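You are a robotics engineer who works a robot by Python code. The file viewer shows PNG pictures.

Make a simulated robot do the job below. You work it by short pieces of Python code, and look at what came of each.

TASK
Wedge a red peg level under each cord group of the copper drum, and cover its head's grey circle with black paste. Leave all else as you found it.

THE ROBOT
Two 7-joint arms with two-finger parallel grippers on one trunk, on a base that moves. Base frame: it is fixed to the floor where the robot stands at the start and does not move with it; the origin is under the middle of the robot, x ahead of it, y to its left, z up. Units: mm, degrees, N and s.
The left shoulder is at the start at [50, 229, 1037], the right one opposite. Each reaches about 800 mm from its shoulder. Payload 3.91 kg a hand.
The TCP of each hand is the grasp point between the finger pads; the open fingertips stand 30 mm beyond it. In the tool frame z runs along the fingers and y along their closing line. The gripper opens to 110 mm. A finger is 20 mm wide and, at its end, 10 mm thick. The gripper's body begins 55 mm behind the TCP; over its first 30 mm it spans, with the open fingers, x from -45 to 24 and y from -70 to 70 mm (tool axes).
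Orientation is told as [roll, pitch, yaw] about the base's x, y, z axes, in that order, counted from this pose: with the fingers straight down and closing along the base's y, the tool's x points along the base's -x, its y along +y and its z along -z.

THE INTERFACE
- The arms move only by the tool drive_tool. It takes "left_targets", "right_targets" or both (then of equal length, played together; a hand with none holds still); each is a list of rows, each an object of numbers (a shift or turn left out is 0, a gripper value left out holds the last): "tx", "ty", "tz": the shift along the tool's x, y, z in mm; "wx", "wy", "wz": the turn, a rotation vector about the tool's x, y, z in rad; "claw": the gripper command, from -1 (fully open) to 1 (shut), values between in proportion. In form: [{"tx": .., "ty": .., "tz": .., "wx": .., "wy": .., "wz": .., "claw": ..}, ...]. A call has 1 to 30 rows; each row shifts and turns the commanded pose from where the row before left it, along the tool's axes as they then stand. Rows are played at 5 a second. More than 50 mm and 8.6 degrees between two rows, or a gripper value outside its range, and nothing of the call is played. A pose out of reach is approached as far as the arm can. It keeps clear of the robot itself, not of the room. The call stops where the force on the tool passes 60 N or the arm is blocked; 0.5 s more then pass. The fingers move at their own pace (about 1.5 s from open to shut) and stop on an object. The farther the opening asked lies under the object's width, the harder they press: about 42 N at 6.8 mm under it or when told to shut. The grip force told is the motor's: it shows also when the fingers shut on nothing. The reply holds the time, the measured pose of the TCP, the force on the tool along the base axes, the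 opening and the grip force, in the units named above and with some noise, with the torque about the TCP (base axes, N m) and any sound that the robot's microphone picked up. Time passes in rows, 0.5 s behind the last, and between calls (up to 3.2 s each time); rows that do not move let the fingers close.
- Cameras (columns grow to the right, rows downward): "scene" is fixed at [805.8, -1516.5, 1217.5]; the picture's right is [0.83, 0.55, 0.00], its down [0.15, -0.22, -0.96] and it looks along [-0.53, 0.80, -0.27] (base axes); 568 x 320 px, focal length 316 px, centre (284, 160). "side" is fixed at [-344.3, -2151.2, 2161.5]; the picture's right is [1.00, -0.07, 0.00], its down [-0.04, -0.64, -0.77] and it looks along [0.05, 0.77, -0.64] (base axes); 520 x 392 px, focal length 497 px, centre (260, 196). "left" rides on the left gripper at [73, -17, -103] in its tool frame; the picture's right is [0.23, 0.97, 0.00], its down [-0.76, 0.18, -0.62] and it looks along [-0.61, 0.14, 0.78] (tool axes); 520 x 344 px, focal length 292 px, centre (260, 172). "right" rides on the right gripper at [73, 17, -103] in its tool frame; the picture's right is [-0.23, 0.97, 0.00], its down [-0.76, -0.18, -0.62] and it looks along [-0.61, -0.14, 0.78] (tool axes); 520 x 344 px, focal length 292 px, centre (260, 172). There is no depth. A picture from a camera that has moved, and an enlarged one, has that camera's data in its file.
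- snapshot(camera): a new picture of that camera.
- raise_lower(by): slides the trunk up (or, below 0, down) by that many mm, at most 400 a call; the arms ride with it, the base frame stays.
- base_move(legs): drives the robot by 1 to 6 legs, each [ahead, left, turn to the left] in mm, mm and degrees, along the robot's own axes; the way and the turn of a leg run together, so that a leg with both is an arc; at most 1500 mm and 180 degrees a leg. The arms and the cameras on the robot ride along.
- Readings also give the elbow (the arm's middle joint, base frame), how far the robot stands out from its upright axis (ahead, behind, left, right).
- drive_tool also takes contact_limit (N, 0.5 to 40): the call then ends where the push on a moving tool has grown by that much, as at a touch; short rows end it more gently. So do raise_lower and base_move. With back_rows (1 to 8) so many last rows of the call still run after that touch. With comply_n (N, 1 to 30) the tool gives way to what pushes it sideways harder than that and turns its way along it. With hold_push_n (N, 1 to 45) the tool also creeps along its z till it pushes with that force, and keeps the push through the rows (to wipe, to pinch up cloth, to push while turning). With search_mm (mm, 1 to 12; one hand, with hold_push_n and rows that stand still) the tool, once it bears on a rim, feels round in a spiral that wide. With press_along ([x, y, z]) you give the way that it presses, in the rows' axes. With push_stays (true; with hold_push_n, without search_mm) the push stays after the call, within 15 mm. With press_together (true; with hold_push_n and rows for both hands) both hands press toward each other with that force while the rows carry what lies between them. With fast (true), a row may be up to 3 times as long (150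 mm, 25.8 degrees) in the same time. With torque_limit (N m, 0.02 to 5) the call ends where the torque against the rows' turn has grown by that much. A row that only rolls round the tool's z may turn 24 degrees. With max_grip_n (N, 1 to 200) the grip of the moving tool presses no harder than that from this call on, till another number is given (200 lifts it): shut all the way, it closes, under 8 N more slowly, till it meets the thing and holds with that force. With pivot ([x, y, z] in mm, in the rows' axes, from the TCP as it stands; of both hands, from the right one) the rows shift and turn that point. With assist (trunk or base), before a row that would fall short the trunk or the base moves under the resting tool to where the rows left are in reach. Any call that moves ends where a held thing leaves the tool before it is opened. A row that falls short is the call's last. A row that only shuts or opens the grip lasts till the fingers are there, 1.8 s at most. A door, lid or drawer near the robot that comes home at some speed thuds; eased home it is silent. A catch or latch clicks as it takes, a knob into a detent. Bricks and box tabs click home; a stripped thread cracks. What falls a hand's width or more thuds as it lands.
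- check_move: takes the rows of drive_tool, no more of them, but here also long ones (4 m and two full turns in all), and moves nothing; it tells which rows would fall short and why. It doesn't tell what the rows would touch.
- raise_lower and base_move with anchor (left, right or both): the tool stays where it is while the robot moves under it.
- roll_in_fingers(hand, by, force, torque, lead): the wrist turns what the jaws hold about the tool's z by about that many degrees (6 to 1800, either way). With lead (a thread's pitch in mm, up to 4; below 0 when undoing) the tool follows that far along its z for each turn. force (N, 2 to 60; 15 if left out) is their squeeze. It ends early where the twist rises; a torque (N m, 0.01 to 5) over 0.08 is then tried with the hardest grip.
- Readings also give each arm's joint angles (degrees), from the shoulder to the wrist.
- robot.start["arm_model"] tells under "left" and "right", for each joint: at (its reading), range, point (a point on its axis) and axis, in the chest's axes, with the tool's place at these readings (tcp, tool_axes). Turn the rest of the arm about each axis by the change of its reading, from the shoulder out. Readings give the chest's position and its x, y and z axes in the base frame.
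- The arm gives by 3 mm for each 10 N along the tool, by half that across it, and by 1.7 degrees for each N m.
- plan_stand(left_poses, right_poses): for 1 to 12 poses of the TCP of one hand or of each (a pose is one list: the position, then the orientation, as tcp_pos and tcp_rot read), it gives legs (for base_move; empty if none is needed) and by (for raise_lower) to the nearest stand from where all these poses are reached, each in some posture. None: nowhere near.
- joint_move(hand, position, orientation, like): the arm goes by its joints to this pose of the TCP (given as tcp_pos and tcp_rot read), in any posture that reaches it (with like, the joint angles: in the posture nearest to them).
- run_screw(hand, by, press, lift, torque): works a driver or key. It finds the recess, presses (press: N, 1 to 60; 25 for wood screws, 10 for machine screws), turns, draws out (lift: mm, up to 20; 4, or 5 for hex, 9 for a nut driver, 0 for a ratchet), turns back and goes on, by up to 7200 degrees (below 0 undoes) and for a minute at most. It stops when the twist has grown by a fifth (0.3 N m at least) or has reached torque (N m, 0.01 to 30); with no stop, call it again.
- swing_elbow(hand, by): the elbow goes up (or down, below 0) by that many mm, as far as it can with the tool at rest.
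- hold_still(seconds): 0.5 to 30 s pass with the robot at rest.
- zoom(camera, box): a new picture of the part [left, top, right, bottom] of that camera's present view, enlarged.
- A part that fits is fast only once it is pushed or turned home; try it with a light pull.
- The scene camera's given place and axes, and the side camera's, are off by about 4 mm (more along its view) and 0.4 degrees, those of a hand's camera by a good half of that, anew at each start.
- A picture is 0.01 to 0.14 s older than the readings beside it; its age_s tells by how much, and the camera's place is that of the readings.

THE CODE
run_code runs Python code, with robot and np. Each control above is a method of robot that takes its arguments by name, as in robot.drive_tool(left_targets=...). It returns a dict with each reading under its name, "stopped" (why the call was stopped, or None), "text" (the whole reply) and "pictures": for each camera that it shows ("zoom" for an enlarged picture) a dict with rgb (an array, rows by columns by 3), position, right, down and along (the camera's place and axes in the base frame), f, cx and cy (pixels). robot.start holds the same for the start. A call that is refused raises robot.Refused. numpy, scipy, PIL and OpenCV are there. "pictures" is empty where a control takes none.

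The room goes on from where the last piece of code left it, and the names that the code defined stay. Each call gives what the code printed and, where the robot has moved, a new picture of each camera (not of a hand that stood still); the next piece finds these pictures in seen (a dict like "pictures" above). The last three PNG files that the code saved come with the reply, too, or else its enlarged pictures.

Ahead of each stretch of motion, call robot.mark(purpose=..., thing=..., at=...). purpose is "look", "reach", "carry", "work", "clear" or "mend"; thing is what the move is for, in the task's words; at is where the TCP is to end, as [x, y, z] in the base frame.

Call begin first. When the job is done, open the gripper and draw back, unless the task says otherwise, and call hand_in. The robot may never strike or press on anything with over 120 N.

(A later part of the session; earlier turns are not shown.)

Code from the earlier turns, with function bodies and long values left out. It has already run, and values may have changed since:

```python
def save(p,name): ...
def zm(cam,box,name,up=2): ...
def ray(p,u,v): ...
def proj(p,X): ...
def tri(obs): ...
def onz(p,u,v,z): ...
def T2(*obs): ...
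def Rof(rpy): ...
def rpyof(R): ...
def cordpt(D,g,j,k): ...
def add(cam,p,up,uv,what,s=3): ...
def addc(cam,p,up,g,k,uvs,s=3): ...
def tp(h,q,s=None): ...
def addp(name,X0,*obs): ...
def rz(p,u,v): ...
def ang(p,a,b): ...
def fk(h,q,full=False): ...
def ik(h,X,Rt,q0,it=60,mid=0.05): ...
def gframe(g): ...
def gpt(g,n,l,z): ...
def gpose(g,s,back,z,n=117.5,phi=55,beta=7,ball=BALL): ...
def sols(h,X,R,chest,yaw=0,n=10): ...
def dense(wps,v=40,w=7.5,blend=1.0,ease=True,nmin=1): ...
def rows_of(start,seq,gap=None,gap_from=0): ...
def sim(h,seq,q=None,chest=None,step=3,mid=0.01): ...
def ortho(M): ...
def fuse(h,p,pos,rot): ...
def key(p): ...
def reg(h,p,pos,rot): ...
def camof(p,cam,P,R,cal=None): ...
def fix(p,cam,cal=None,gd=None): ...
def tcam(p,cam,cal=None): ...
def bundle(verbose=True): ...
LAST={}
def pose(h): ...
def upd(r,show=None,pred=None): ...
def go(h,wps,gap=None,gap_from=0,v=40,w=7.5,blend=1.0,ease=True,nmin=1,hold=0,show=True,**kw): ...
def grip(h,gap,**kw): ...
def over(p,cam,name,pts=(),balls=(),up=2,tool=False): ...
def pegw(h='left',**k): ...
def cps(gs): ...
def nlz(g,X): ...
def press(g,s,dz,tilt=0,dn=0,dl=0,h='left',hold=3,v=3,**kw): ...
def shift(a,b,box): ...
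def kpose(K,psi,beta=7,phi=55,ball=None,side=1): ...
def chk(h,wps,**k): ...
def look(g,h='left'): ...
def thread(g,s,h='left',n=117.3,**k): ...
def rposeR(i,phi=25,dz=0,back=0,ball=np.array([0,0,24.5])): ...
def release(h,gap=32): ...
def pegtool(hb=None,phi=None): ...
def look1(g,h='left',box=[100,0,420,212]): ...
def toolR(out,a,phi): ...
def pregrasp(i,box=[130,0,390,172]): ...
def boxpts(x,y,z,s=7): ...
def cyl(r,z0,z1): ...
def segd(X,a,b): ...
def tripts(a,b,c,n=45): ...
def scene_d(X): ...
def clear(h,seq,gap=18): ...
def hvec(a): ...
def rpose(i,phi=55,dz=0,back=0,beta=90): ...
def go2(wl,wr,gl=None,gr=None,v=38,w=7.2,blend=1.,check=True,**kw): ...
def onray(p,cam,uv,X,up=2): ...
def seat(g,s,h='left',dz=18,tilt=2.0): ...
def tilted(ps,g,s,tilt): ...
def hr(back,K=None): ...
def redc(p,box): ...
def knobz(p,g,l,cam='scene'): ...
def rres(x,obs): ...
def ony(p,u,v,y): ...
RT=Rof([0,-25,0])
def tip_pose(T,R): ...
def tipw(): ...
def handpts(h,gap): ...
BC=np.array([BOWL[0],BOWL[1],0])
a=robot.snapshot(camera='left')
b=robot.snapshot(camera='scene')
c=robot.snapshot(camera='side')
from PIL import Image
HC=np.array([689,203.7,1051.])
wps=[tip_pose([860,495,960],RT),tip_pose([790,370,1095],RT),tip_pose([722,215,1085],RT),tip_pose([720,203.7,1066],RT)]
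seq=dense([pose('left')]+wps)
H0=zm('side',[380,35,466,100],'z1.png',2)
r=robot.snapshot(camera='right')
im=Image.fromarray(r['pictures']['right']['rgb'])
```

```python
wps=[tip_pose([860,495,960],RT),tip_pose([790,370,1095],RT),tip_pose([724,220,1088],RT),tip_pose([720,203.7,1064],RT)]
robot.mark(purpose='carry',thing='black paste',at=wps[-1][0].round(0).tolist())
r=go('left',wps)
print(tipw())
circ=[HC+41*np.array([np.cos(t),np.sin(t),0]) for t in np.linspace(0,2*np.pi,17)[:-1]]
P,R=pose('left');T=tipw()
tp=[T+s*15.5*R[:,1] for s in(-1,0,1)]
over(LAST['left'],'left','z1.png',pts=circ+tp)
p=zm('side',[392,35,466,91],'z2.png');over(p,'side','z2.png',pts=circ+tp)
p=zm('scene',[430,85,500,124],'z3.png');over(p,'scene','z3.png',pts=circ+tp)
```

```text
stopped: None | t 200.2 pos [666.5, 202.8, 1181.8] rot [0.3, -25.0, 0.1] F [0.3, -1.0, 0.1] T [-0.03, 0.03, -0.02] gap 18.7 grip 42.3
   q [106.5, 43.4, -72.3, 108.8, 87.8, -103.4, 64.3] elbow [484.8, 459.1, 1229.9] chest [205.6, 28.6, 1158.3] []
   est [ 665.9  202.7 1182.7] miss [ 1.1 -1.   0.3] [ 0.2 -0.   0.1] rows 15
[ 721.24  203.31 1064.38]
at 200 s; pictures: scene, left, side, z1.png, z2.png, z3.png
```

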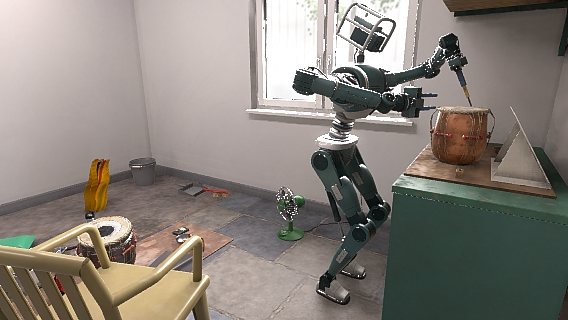

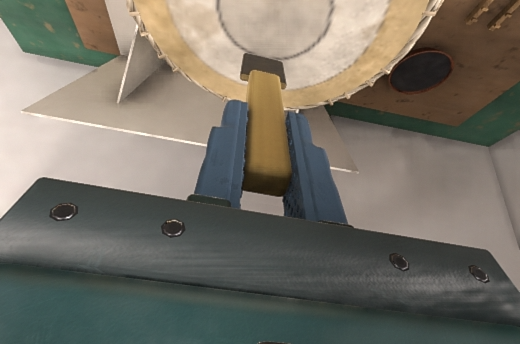

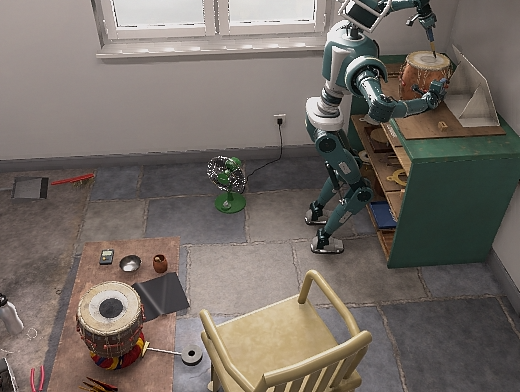

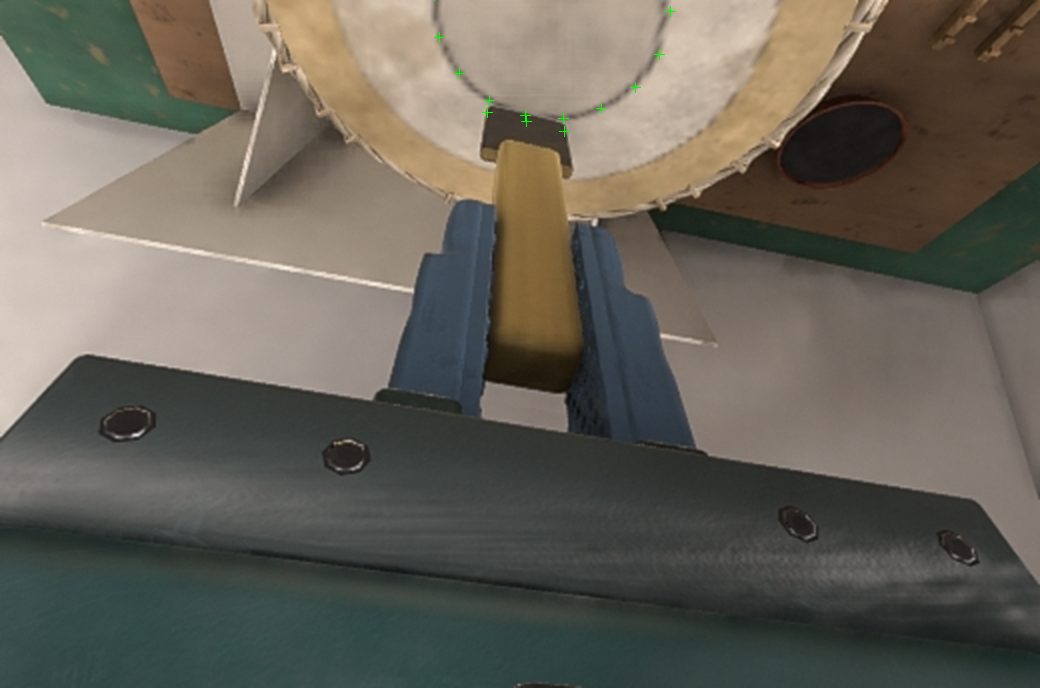

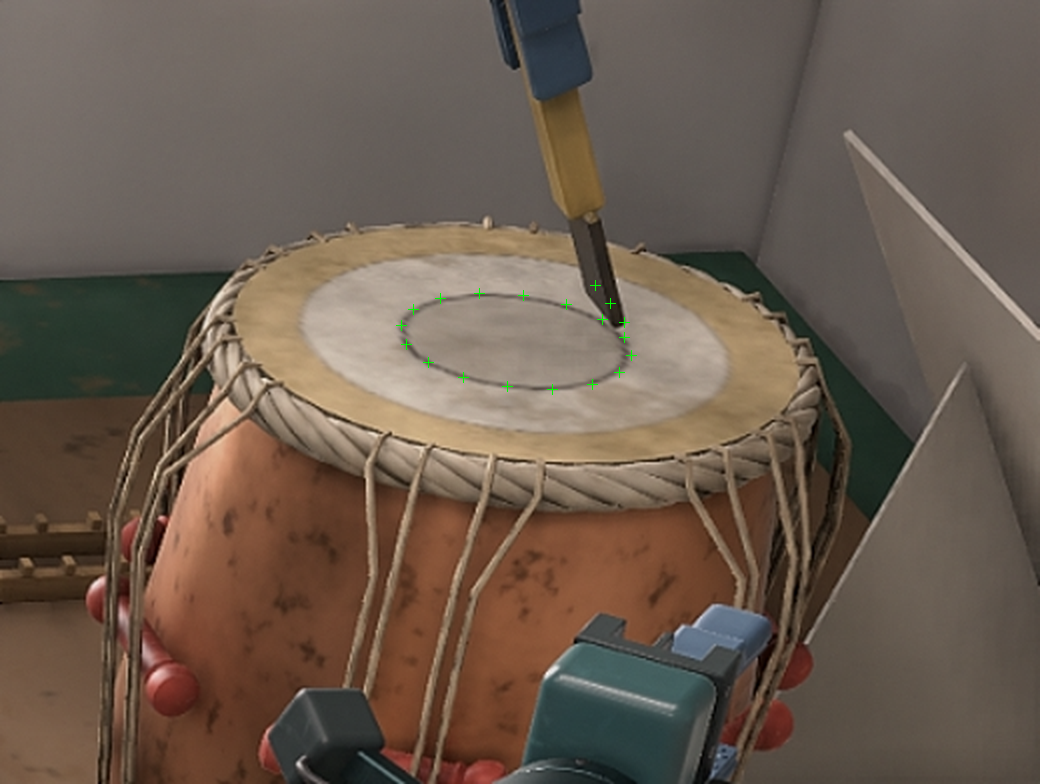

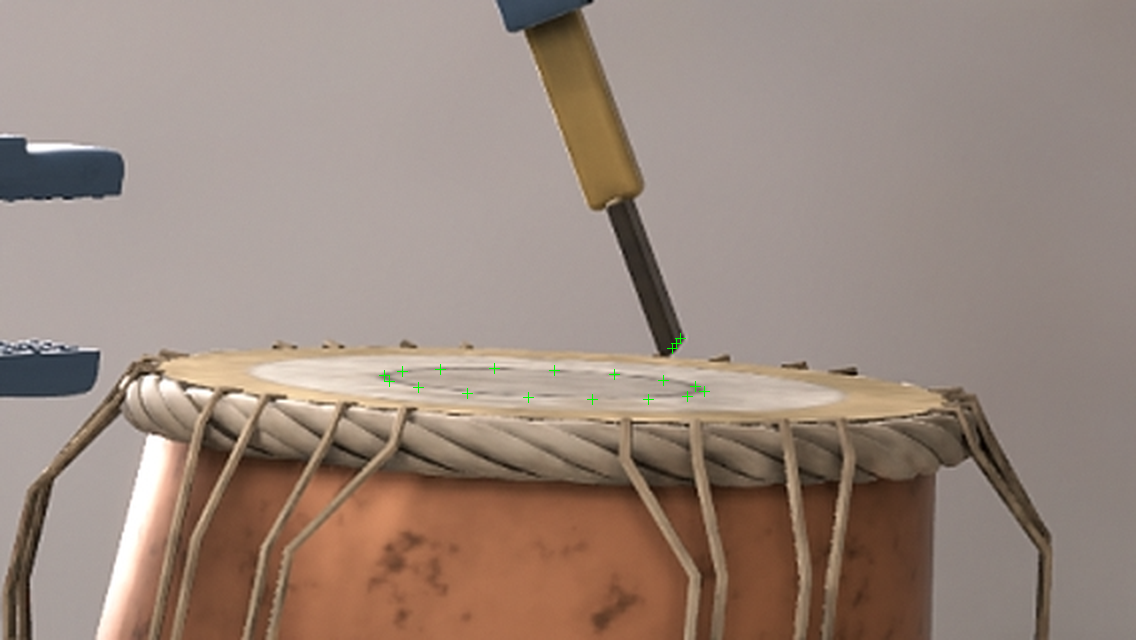

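```python
w=tip_pose([721.5,203.7,1049.5],RT)
robot.mark(purpose='work',thing='black paste',at=w[0].round(0).tolist())
r=go('left',[w],v=2.5,contact_limit=3)
print(tipw())
def headmap(p,cam,name=None,half=70,s=6,ring=True):
    f=fix(p,cam);n=int(2*half*s)
    g=(np.arange(n)+.5)/s-half
    XX,YY=np.meshgrid(g,-g)   # picture right=+x, up=+y
    X=np.stack([HC[0]+XX,HC[1]+YY,np.full_like(XX,HC[2])],-1)
    uv=proj(f,X.reshape(-1,3)).reshape(n,n,2).astype(np.float32)-.5
    import cv2
    im=cv2.remap(np.asarray(p['rgb']).astype(np.uint8),uv[...,0],uv[...,1],cv2.INTER_CUBIC)
    out=im.copy()
    if ring:
        for t in np.linspace(0,2*np.pi,73): cv2.circle(out,(int(n/2+41*s*np.cos(t)),int(n/2+41*s*np.sin(t))),1,(0,255,0),-1)
    if name: Image.fromarray(out).save(name)
    return im,XX,YY
p=zm('side',[392,35,466,91],'z2.png');headmap(p,'side','z1.png')
p=zm('scene',[430,85,500,124],'z3.png')
```

```text
stopped: stopped in row 7 (left hand): the force on the tool changed by as much as was asked; the commanded pose now lies on the row's line, as far along as the tool got | t 202.1 pos [665.0, 202.9, 1172.9] rot [0.3, -25.0, 0.1] F [1.0, 0.3, 0.9] T [0.02, -0.04, -0.03] gap 18.7 grip 42.4
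   q [105.3, 44.1, -72.5, 110.4, 87.0, -102.6, 64.9] elbow [483.3, 458.2, 1226.2] chest [205.5, 28.6, 1158.3] []
   est [ 664.9  202.9 1172.3] miss [-1.4 -0.8  4.4] [ 0.2 -0.1  0.2] rows 8
[ 720.28  203.6  1053.94]
at 202 s; pictures: scene, left, side, z2.png, z1.png, z3.png
```

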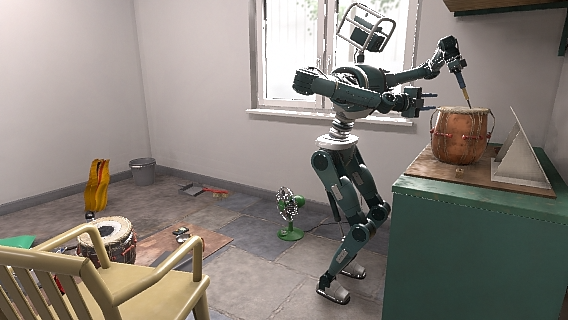

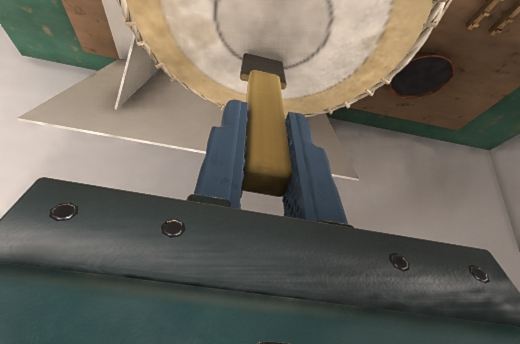

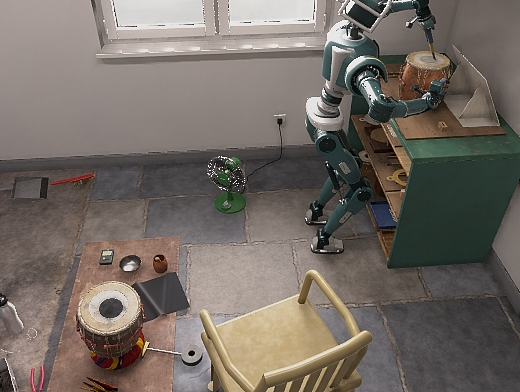

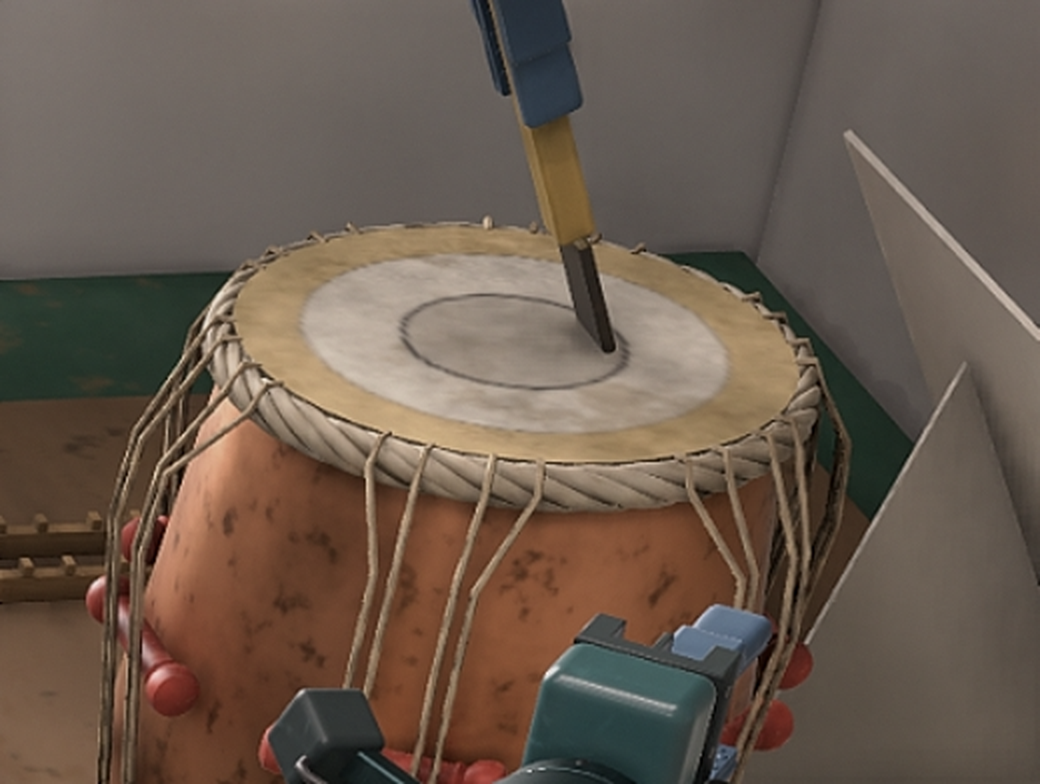

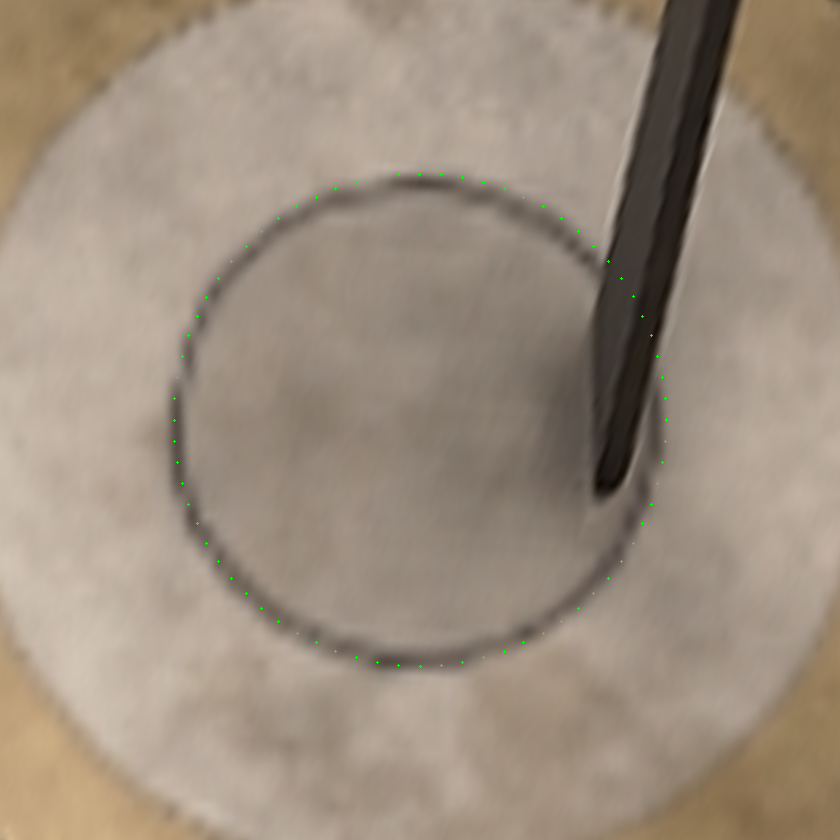

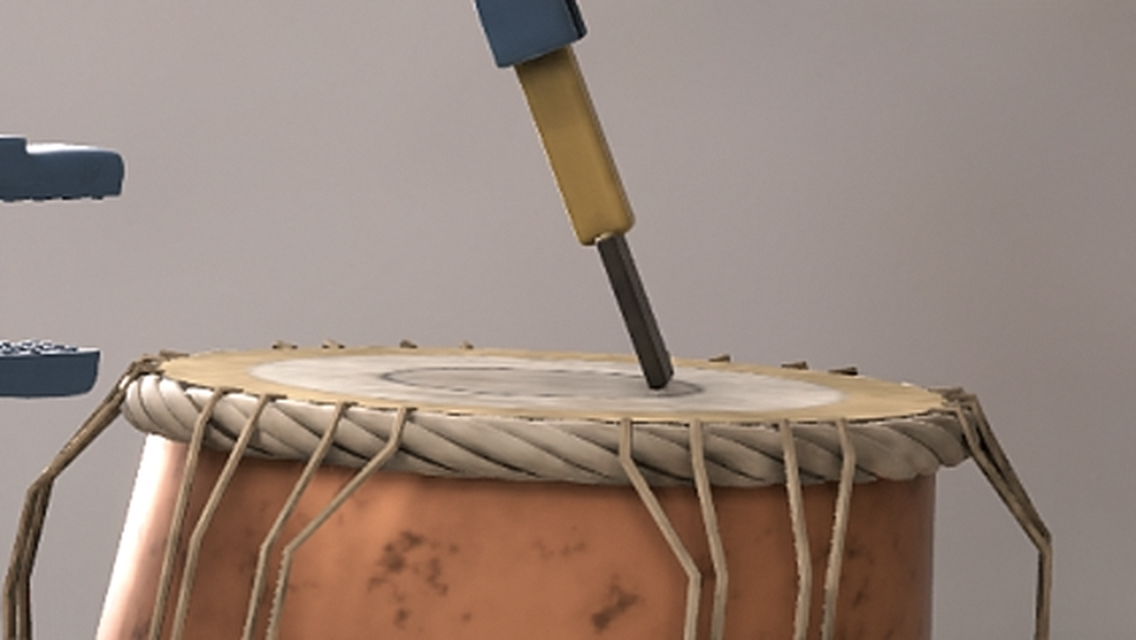

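```python
def stroke(pts,push=3,v=5,blend=.5,**k):
    P,R=pose('left');z=tipw()[2]
    wps=[tip_pose([HC[0]+a,HC[1]+b,z],RT) for a,b in pts]
    robot.mark(purpose='work',thing='black paste',at=wps[-1][0].round(0).tolist())
    r=go('left',wps,v=v,blend=blend,hold_push_n=push,press_along=(R.T@[0,0,-1.]).round(4).tolist(),**k)
    print('tip',tipw()-HC);return r
def lookhead():
    p=zm('side',[392,35,466,91],'z2.png');headmap(p,'side','z1.png')
    return p,zm('left',[180,0,360,119],'z3.png')
r=stroke([(-28,0)])
print(r['text'])
_=lookhead()
```

```text
stopped: None | t 205.3 pos [605.3, 205.0, 1171.4] rot [0.0, -25.3, -0.3] F [1.2, 0.5, 3.3] T [0.07, -0.24, -0.02] gap 18.7 grip 41.8
   q [106.4, 48.2, -69.0, 122.1, 92.6, -105.1, 72.9] elbow [464.5, 477.4, 1228.9] chest [205.5, 28.5, 1158.3] []
   est [ 605.6  204.4 1172.5] miss [-0.2  0.7  0.2] [-0.  -0.4 -0.4] rows 14
tip [-27.4    0.21   3.45]
clock: 205.3
left_tcp_pos: [605.3, 205.0, 1171.4]
left_tcp_rot: [0.0, -25.3, -0.3]
left_wrist_force: [1.2, 0.5, 3.3]
left_wrist_torque: [0.07, -0.24, -0.02]
left_finger_gap: 18.7
left_gripper_force: 41.8
left_joint angles: [106.4, 48.2, -69.0, 122.1, 92.6, -105.1, 72.9]
left_elbow: [464.5, 477.4, 1228.9]
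right_tcp_pos: [598.4, -201.7, 1109.3]
right_tcp_rot: [89.9, 0.5, -39.3]
right_wrist_force: [-0.1, -0.2, 0.5]
right_wrist_torque: [0.0, 0.02, 0.02]
right_finger_gap: 34.6
right_gripper_force: 0.0
right_joint angles: [49.9, 99.4, -64.7, 135.0, -139.1, -19.4, -48.1]
right_elbow: [237.1, -511.4, 1184.7]
left joints allow a turn about the tool's z of: [240.0, -100.0]
trunk travel left (down, up): [-379.0, 124.0]
robot x, y, heading: [209.8, 29.7, 0.0]
stands out: [421.0, 295.0, 514.0, 602.0]
chest position: [205.5, 28.5, 1158.3]
chest axes: [[1.0, 0.0003, 0.0001], [-0.0003, 1.0, 0.0001], [-0.0001, -0.0001, 1.0]]
stops so far: 1
at 205 s; pictures: scene, left, side, z2.png, z1.png, z3.png
```

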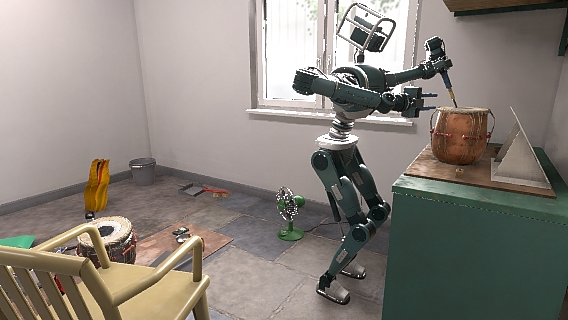

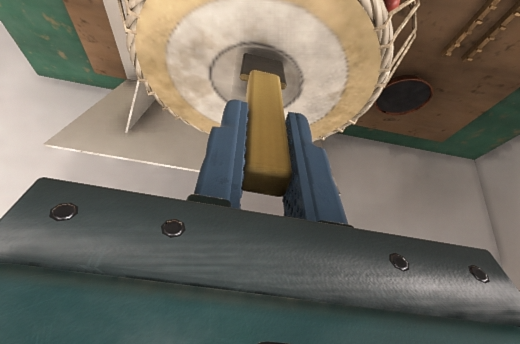

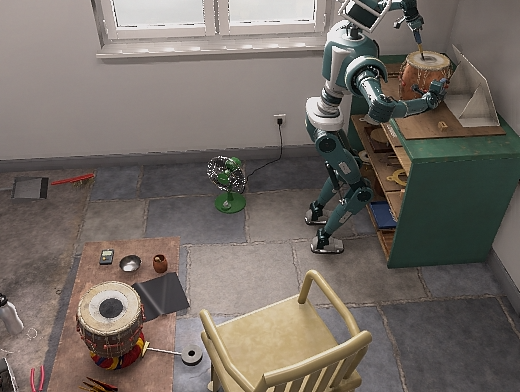

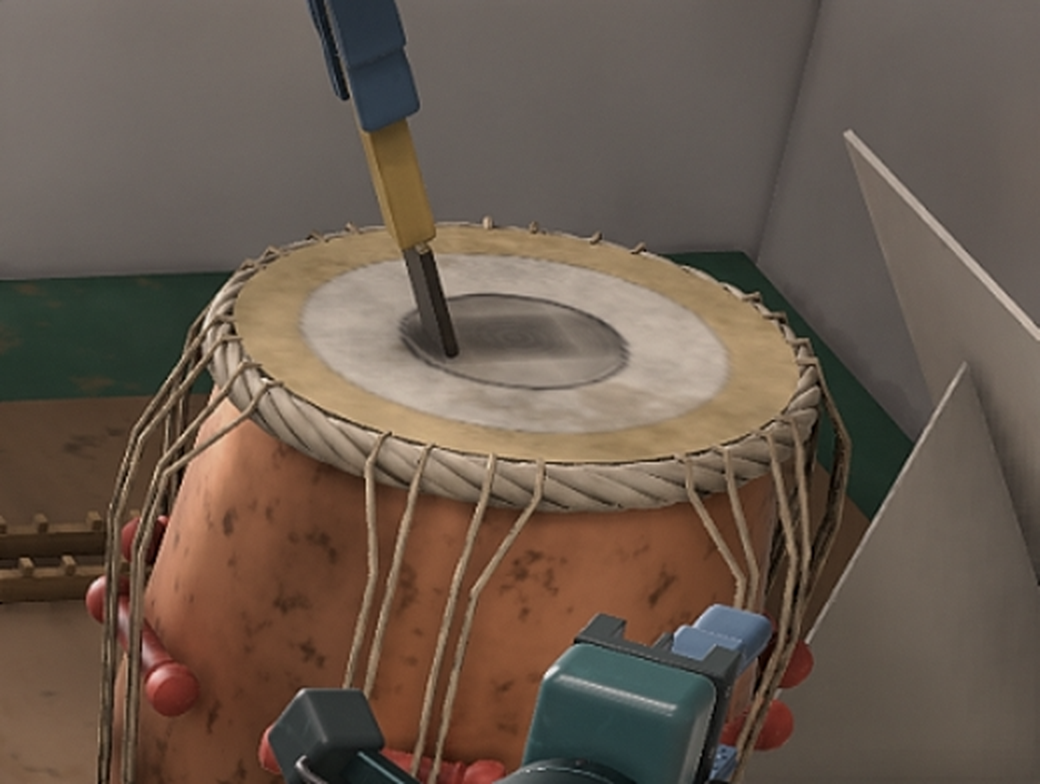

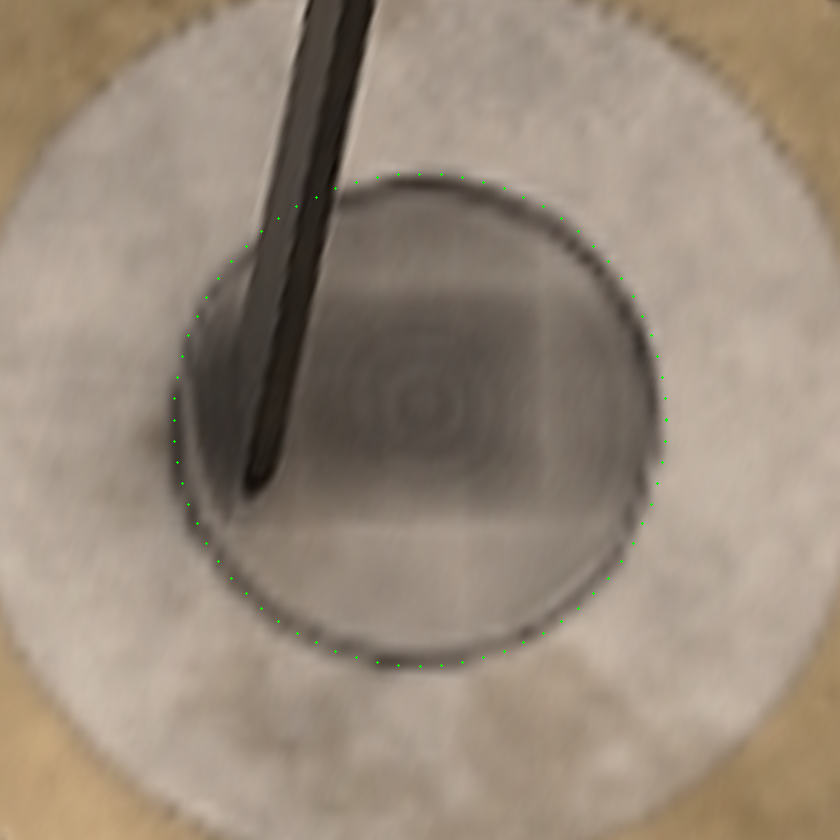

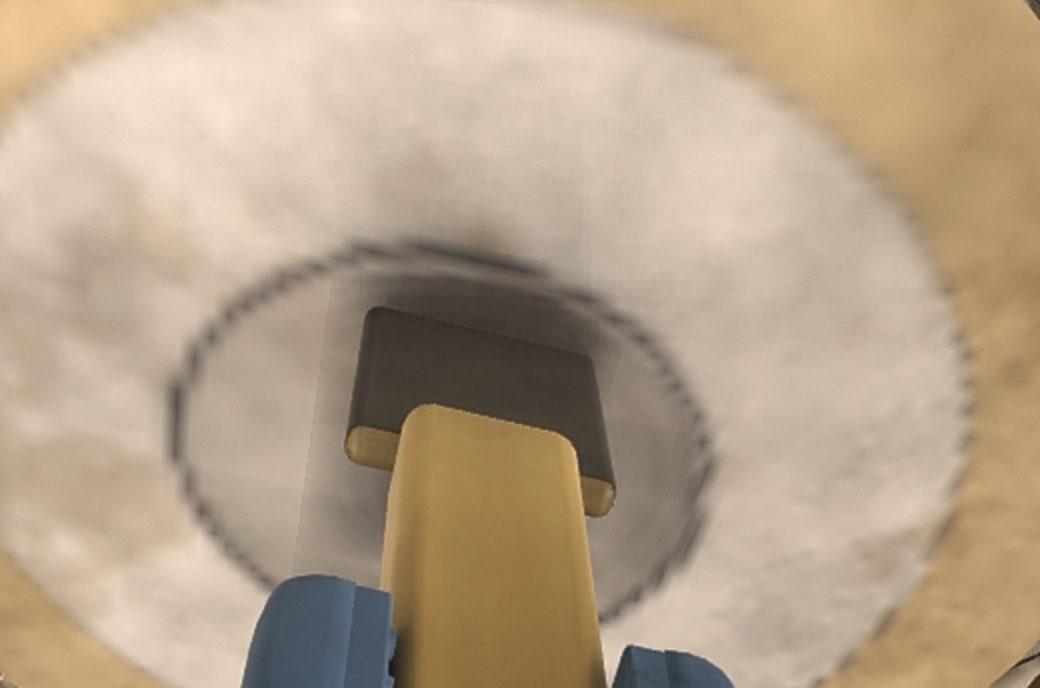

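```python
import cv2
p=zm('side',[380,35,466,100],'z2.png')
def ratio(p,name='z1.png'):
    a,XX,YY=headmap(H0,'side');b,_,_=headmap(p,'side')
    a=cv2.GaussianBlur(a.astype(np.float32).mean(-1),(0,0),3);b=cv2.GaussianBlur(b.astype(np.float32).mean(-1),(0,0),3)
    rr=np.hypot(XX,YY);q=b/a;q/=np.median(q[(rr>55)&(rr<70)])
    im=cv2.applyColorMap(np.clip((q-.2)/.9*255,0,255).astype(np.uint8),cv2.COLORMAP_TURBO)[...,::-1].copy()
    cv2.circle(im,(420,420),240,(255,255,255),1)
    Image.fromarray(im).save(name)
    print((q[150:700:30,150:700:30]*100).round().astype(int))
    return q
np.set_printoptions(linewidth=200)
q=ratio(p)
p=zm('side',[412,50,442,72],'z3.png')
```

```text
[[ 93  94  94  93  94  42  22  95  96  98  99  99 102 104 105 107 107 108 108]
 [ 92  91  93  93  75  40  21  89  78  73  77  92 103 107 106 108 109 109 110]
 [ 91  89  92  92  46  38  35  67  72  73  74  74  73  90 108 109 109 109 111]
 [ 92  89  94  91  55  23  64  70  75  77  79  78  82  91  85 108 109 110 111]
 [ 92  91  91  78  41  25  76  74  79  80  83  84  87  94  94  89 110 110 110]
 [ 89  87  83  60  39  22  61  63  68  69  72  69  73  85  83  82  98 110 111]
 [ 87  84  56  41  38  22  54  53  57  59  61  61  65  76  78  74  68 113 111]
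 [ 86  80  41  34  28  37  51  49  53  56  56  56  62  76  77  70  68 108 112]
 [ 86  71  37  34  20  57  52  52  55  54  56  57  62  76  77  74  72 103 112]
 [ 82  67  35  34  24  60  51  51  52  53  55  56  64  77  77  74  72 109 111]
 [ 77  64  37  37  21  61  53  51  54  55  56  59  64  76  76  73  71 112 111]
 [ 79  69  55  46  38  68  63  63  65  67  68  69  71  78  80  75  73 110 111]
 [ 83  82  81  68  71  78  76  77  81  84  86  84  84  86  85  85  89 110 112]
 [ 91  89  83  82  87  91  92  95  97 101 104  99  96  94  91  90 110 110 111]
 [ 94  93  91  90  89  90  93  93  95  99 102  96  94  91  89 106 108 110 111]
 [ 98  96  96  92  89  93  93  94  95  97 101  97  91  92 106 108 109 109 110]
 [100 100  98  95  94  93  93  94  95  97 100  99 102 104 107 108 108 107 109]
 [102 100  97  94  95  96  96  93  91  93  95  99 101 105 106 107 108 108 109]
 [102 101  96  95  95  95  96  95  97  97  98  98 100 103 105 106 106 108 109]]
at 205 s; pictures: z2.png, z1.png, z3.png
```

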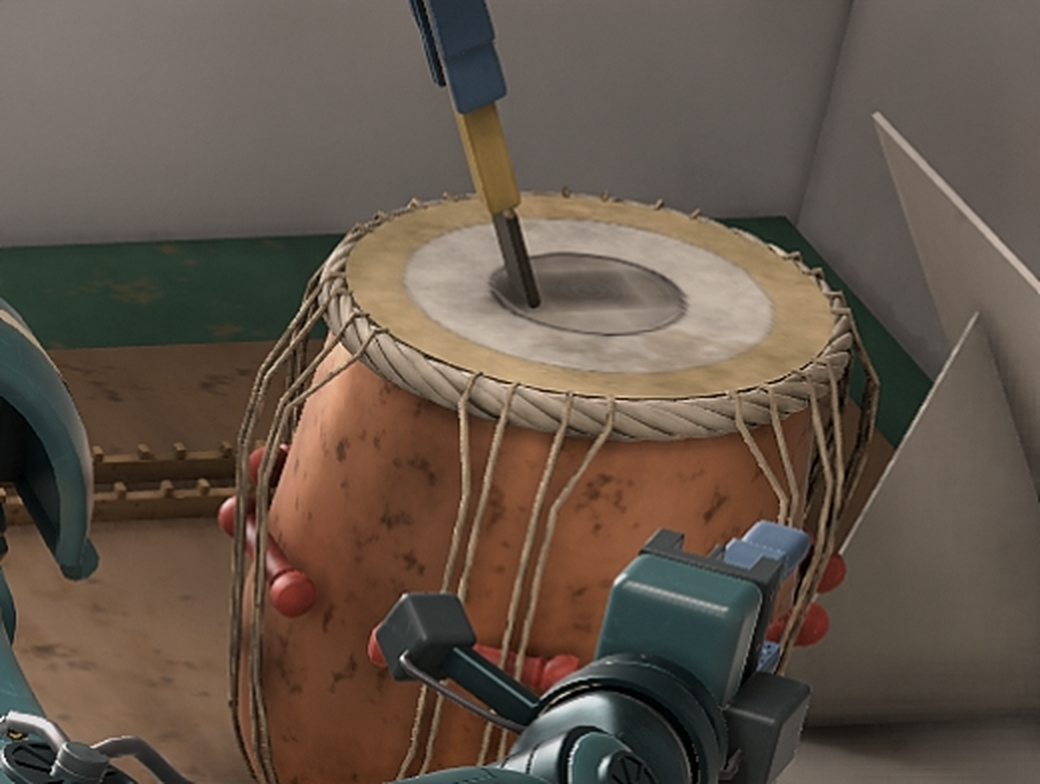

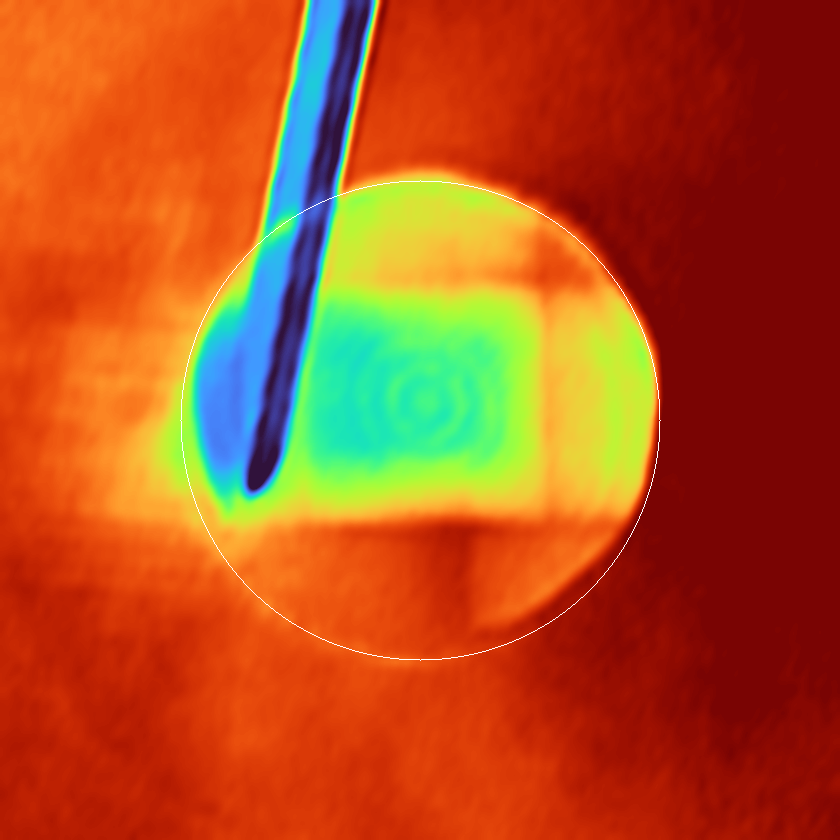

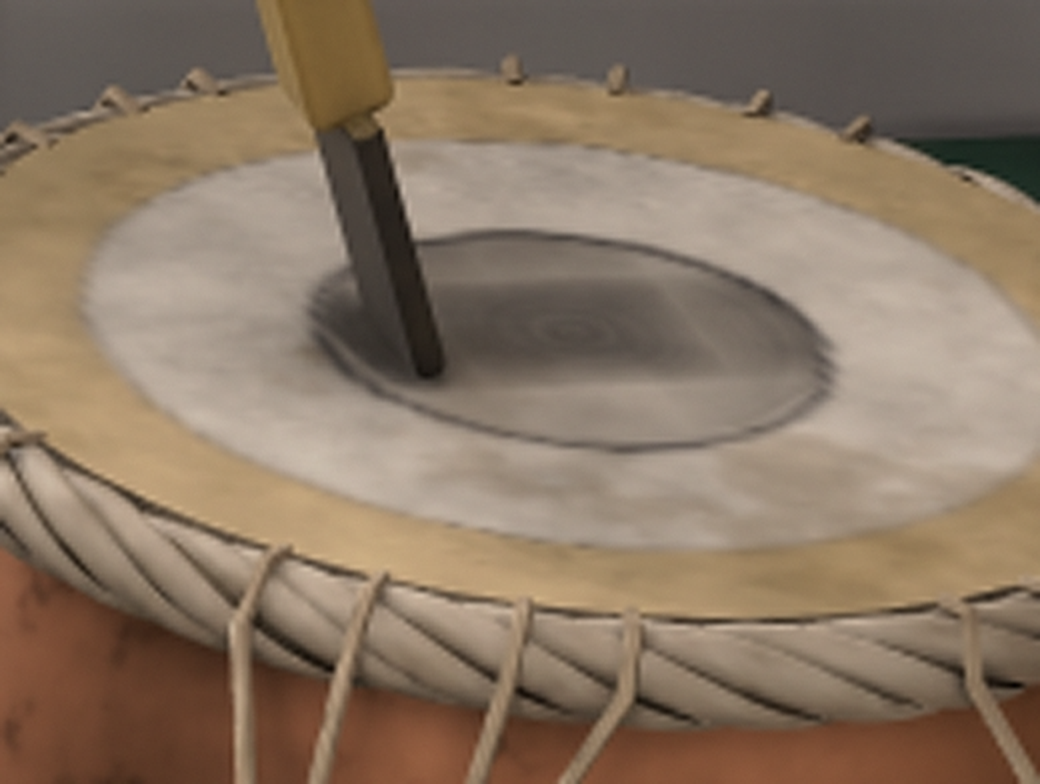

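```python
def loop(a0,turns,ax=31,ay=22,n=36):
    return [(1.0+ax*np.cos(t),ay*np.sin(t)*(1-.12*np.cos(t)**2)) for t in np.radians(np.linspace(a0,a0+360*turns,int(abs(turns)*n)+1)[1:])]
pts=loop(180,1)
print(max(np.hypot(a-1.5,abs(b)+15.5) for a,b in pts))
r=stroke(pts,push=3,v=6.5,blend=.3)
_=lookhead()
```

```text
37.561427915186485
stopped: None | t 211.2 pos [603.7, 204.2, 1172.9] rot [0.3, -24.7, 0.3] F [0.4, 1.9, 2.5] T [0.08, -0.26, 0.07] gap 18.7 grip 42.5
   q [105.6, 47.5, -67.9, 121.8, 92.9, -106.7, 73.7] elbow [468.8, 473.4, 1225.3] chest [205.4, 28.6, 1158.3] []
   est [ 603.9  203.9 1173.1] miss [0.1 0.2 0.2] [0.3 0.3 0.3] rows 28
tip [-30.58   1.17   3.36]
at 211 s; pictures: scene, side, z2.png, z1.png, z3.png
```

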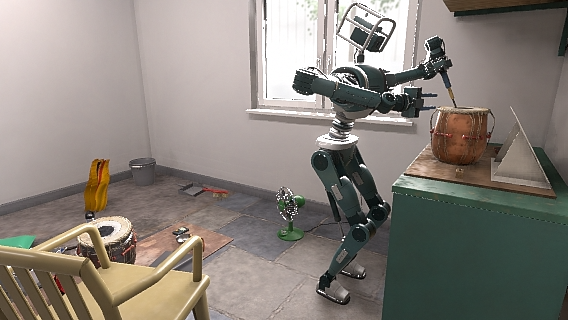

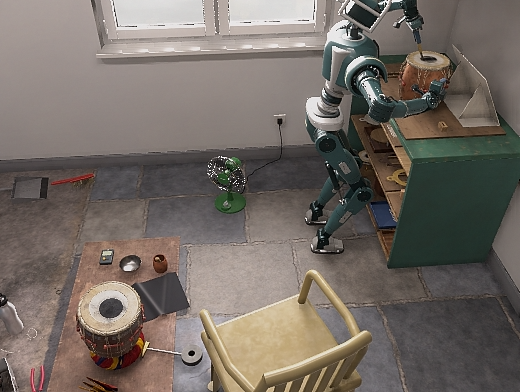

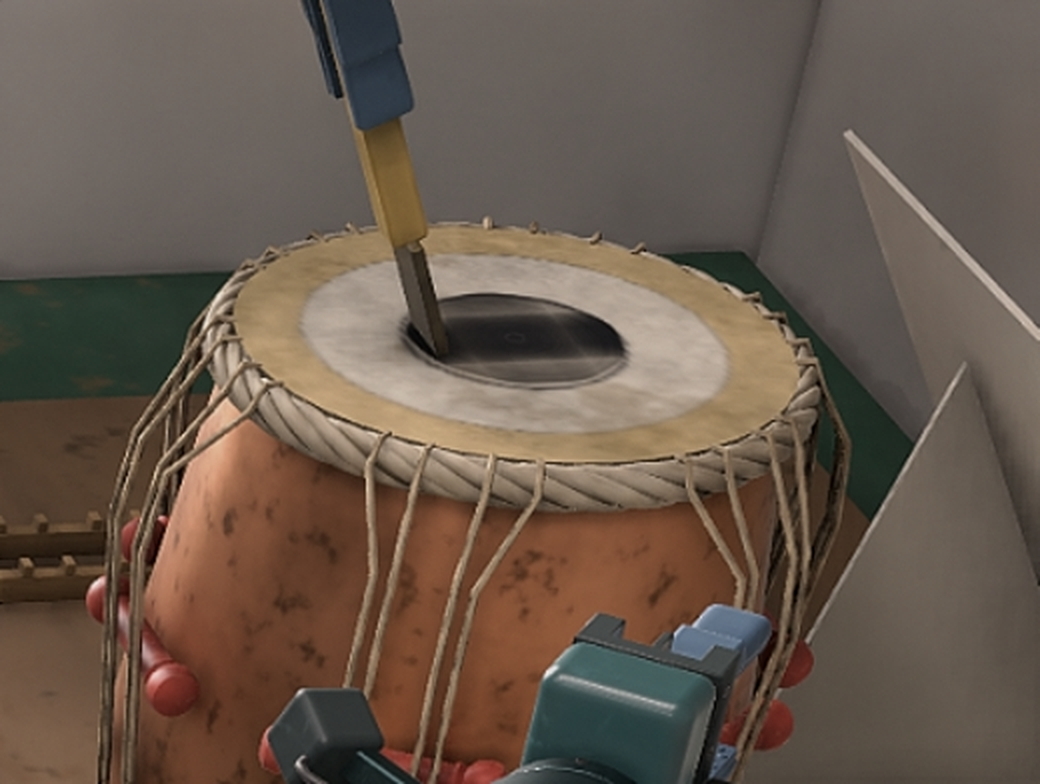

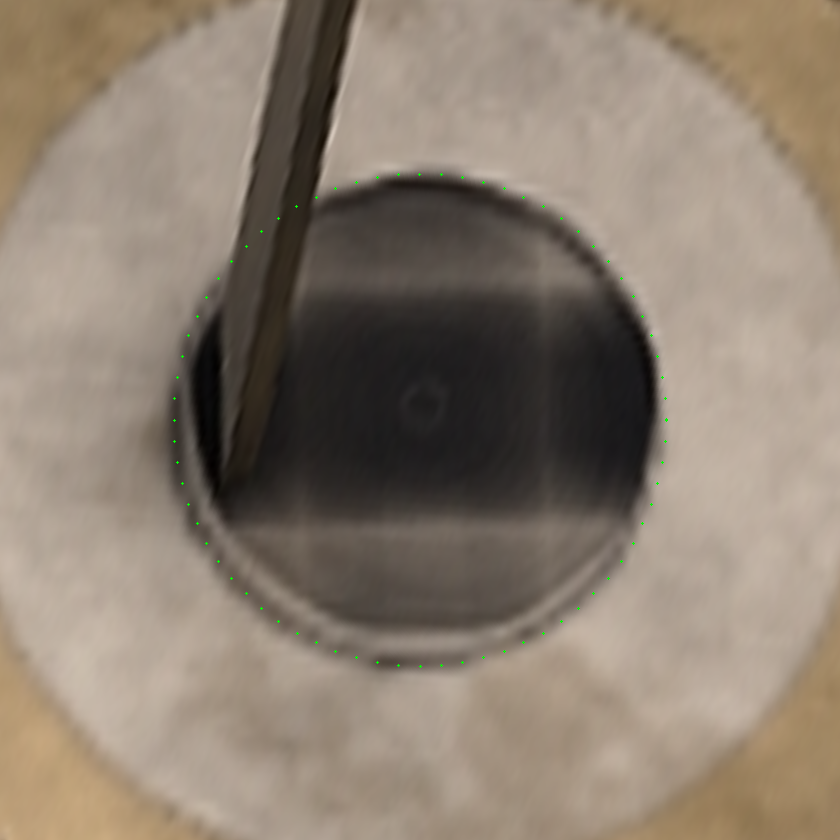

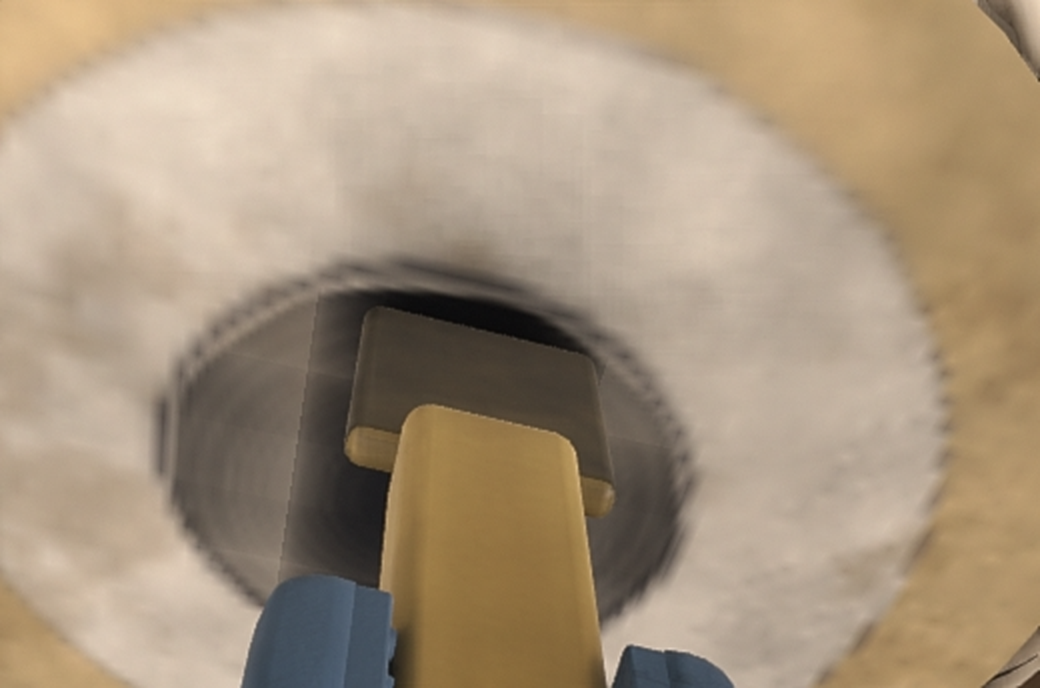

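```python
def arc(sgn,x0,x1,Rr=40.,n=14):
    return [(x+1.0,sgn*(np.sqrt(Rr**2-x*x)-15.)-.5) for x in np.linspace(x0,x1,n)]
pts=arc(-1,-29,29)+arc(1,29,-29)
r=stroke(pts,push=3,v=6.5,blend=.3)
_=lookhead()
```

```text
stopped: None | t 217.2 pos [606.5, 216.7, 1173.3] rot [-0.3, -24.7, -0.1] F [0.3, 0.3, 1.9] T [0.09, -0.18, 0.03] gap 18.7 grip 42.1
   q [104.1, 49.7, -66.1, 122.0, 92.6, -106.7, 71.1] elbow [461.6, 483.5, 1217.5] chest [205.5, 28.6, 1158.3] []
   est [ 606.   215.9 1173.1] miss [0.2 0.2 0.3] [-0.2  0.3 -0.2] rows 28
tip [-28.34  11.47   3.45]
at 217 s; pictures: scene, left, side, z2.png, z1.png, z3.png
```

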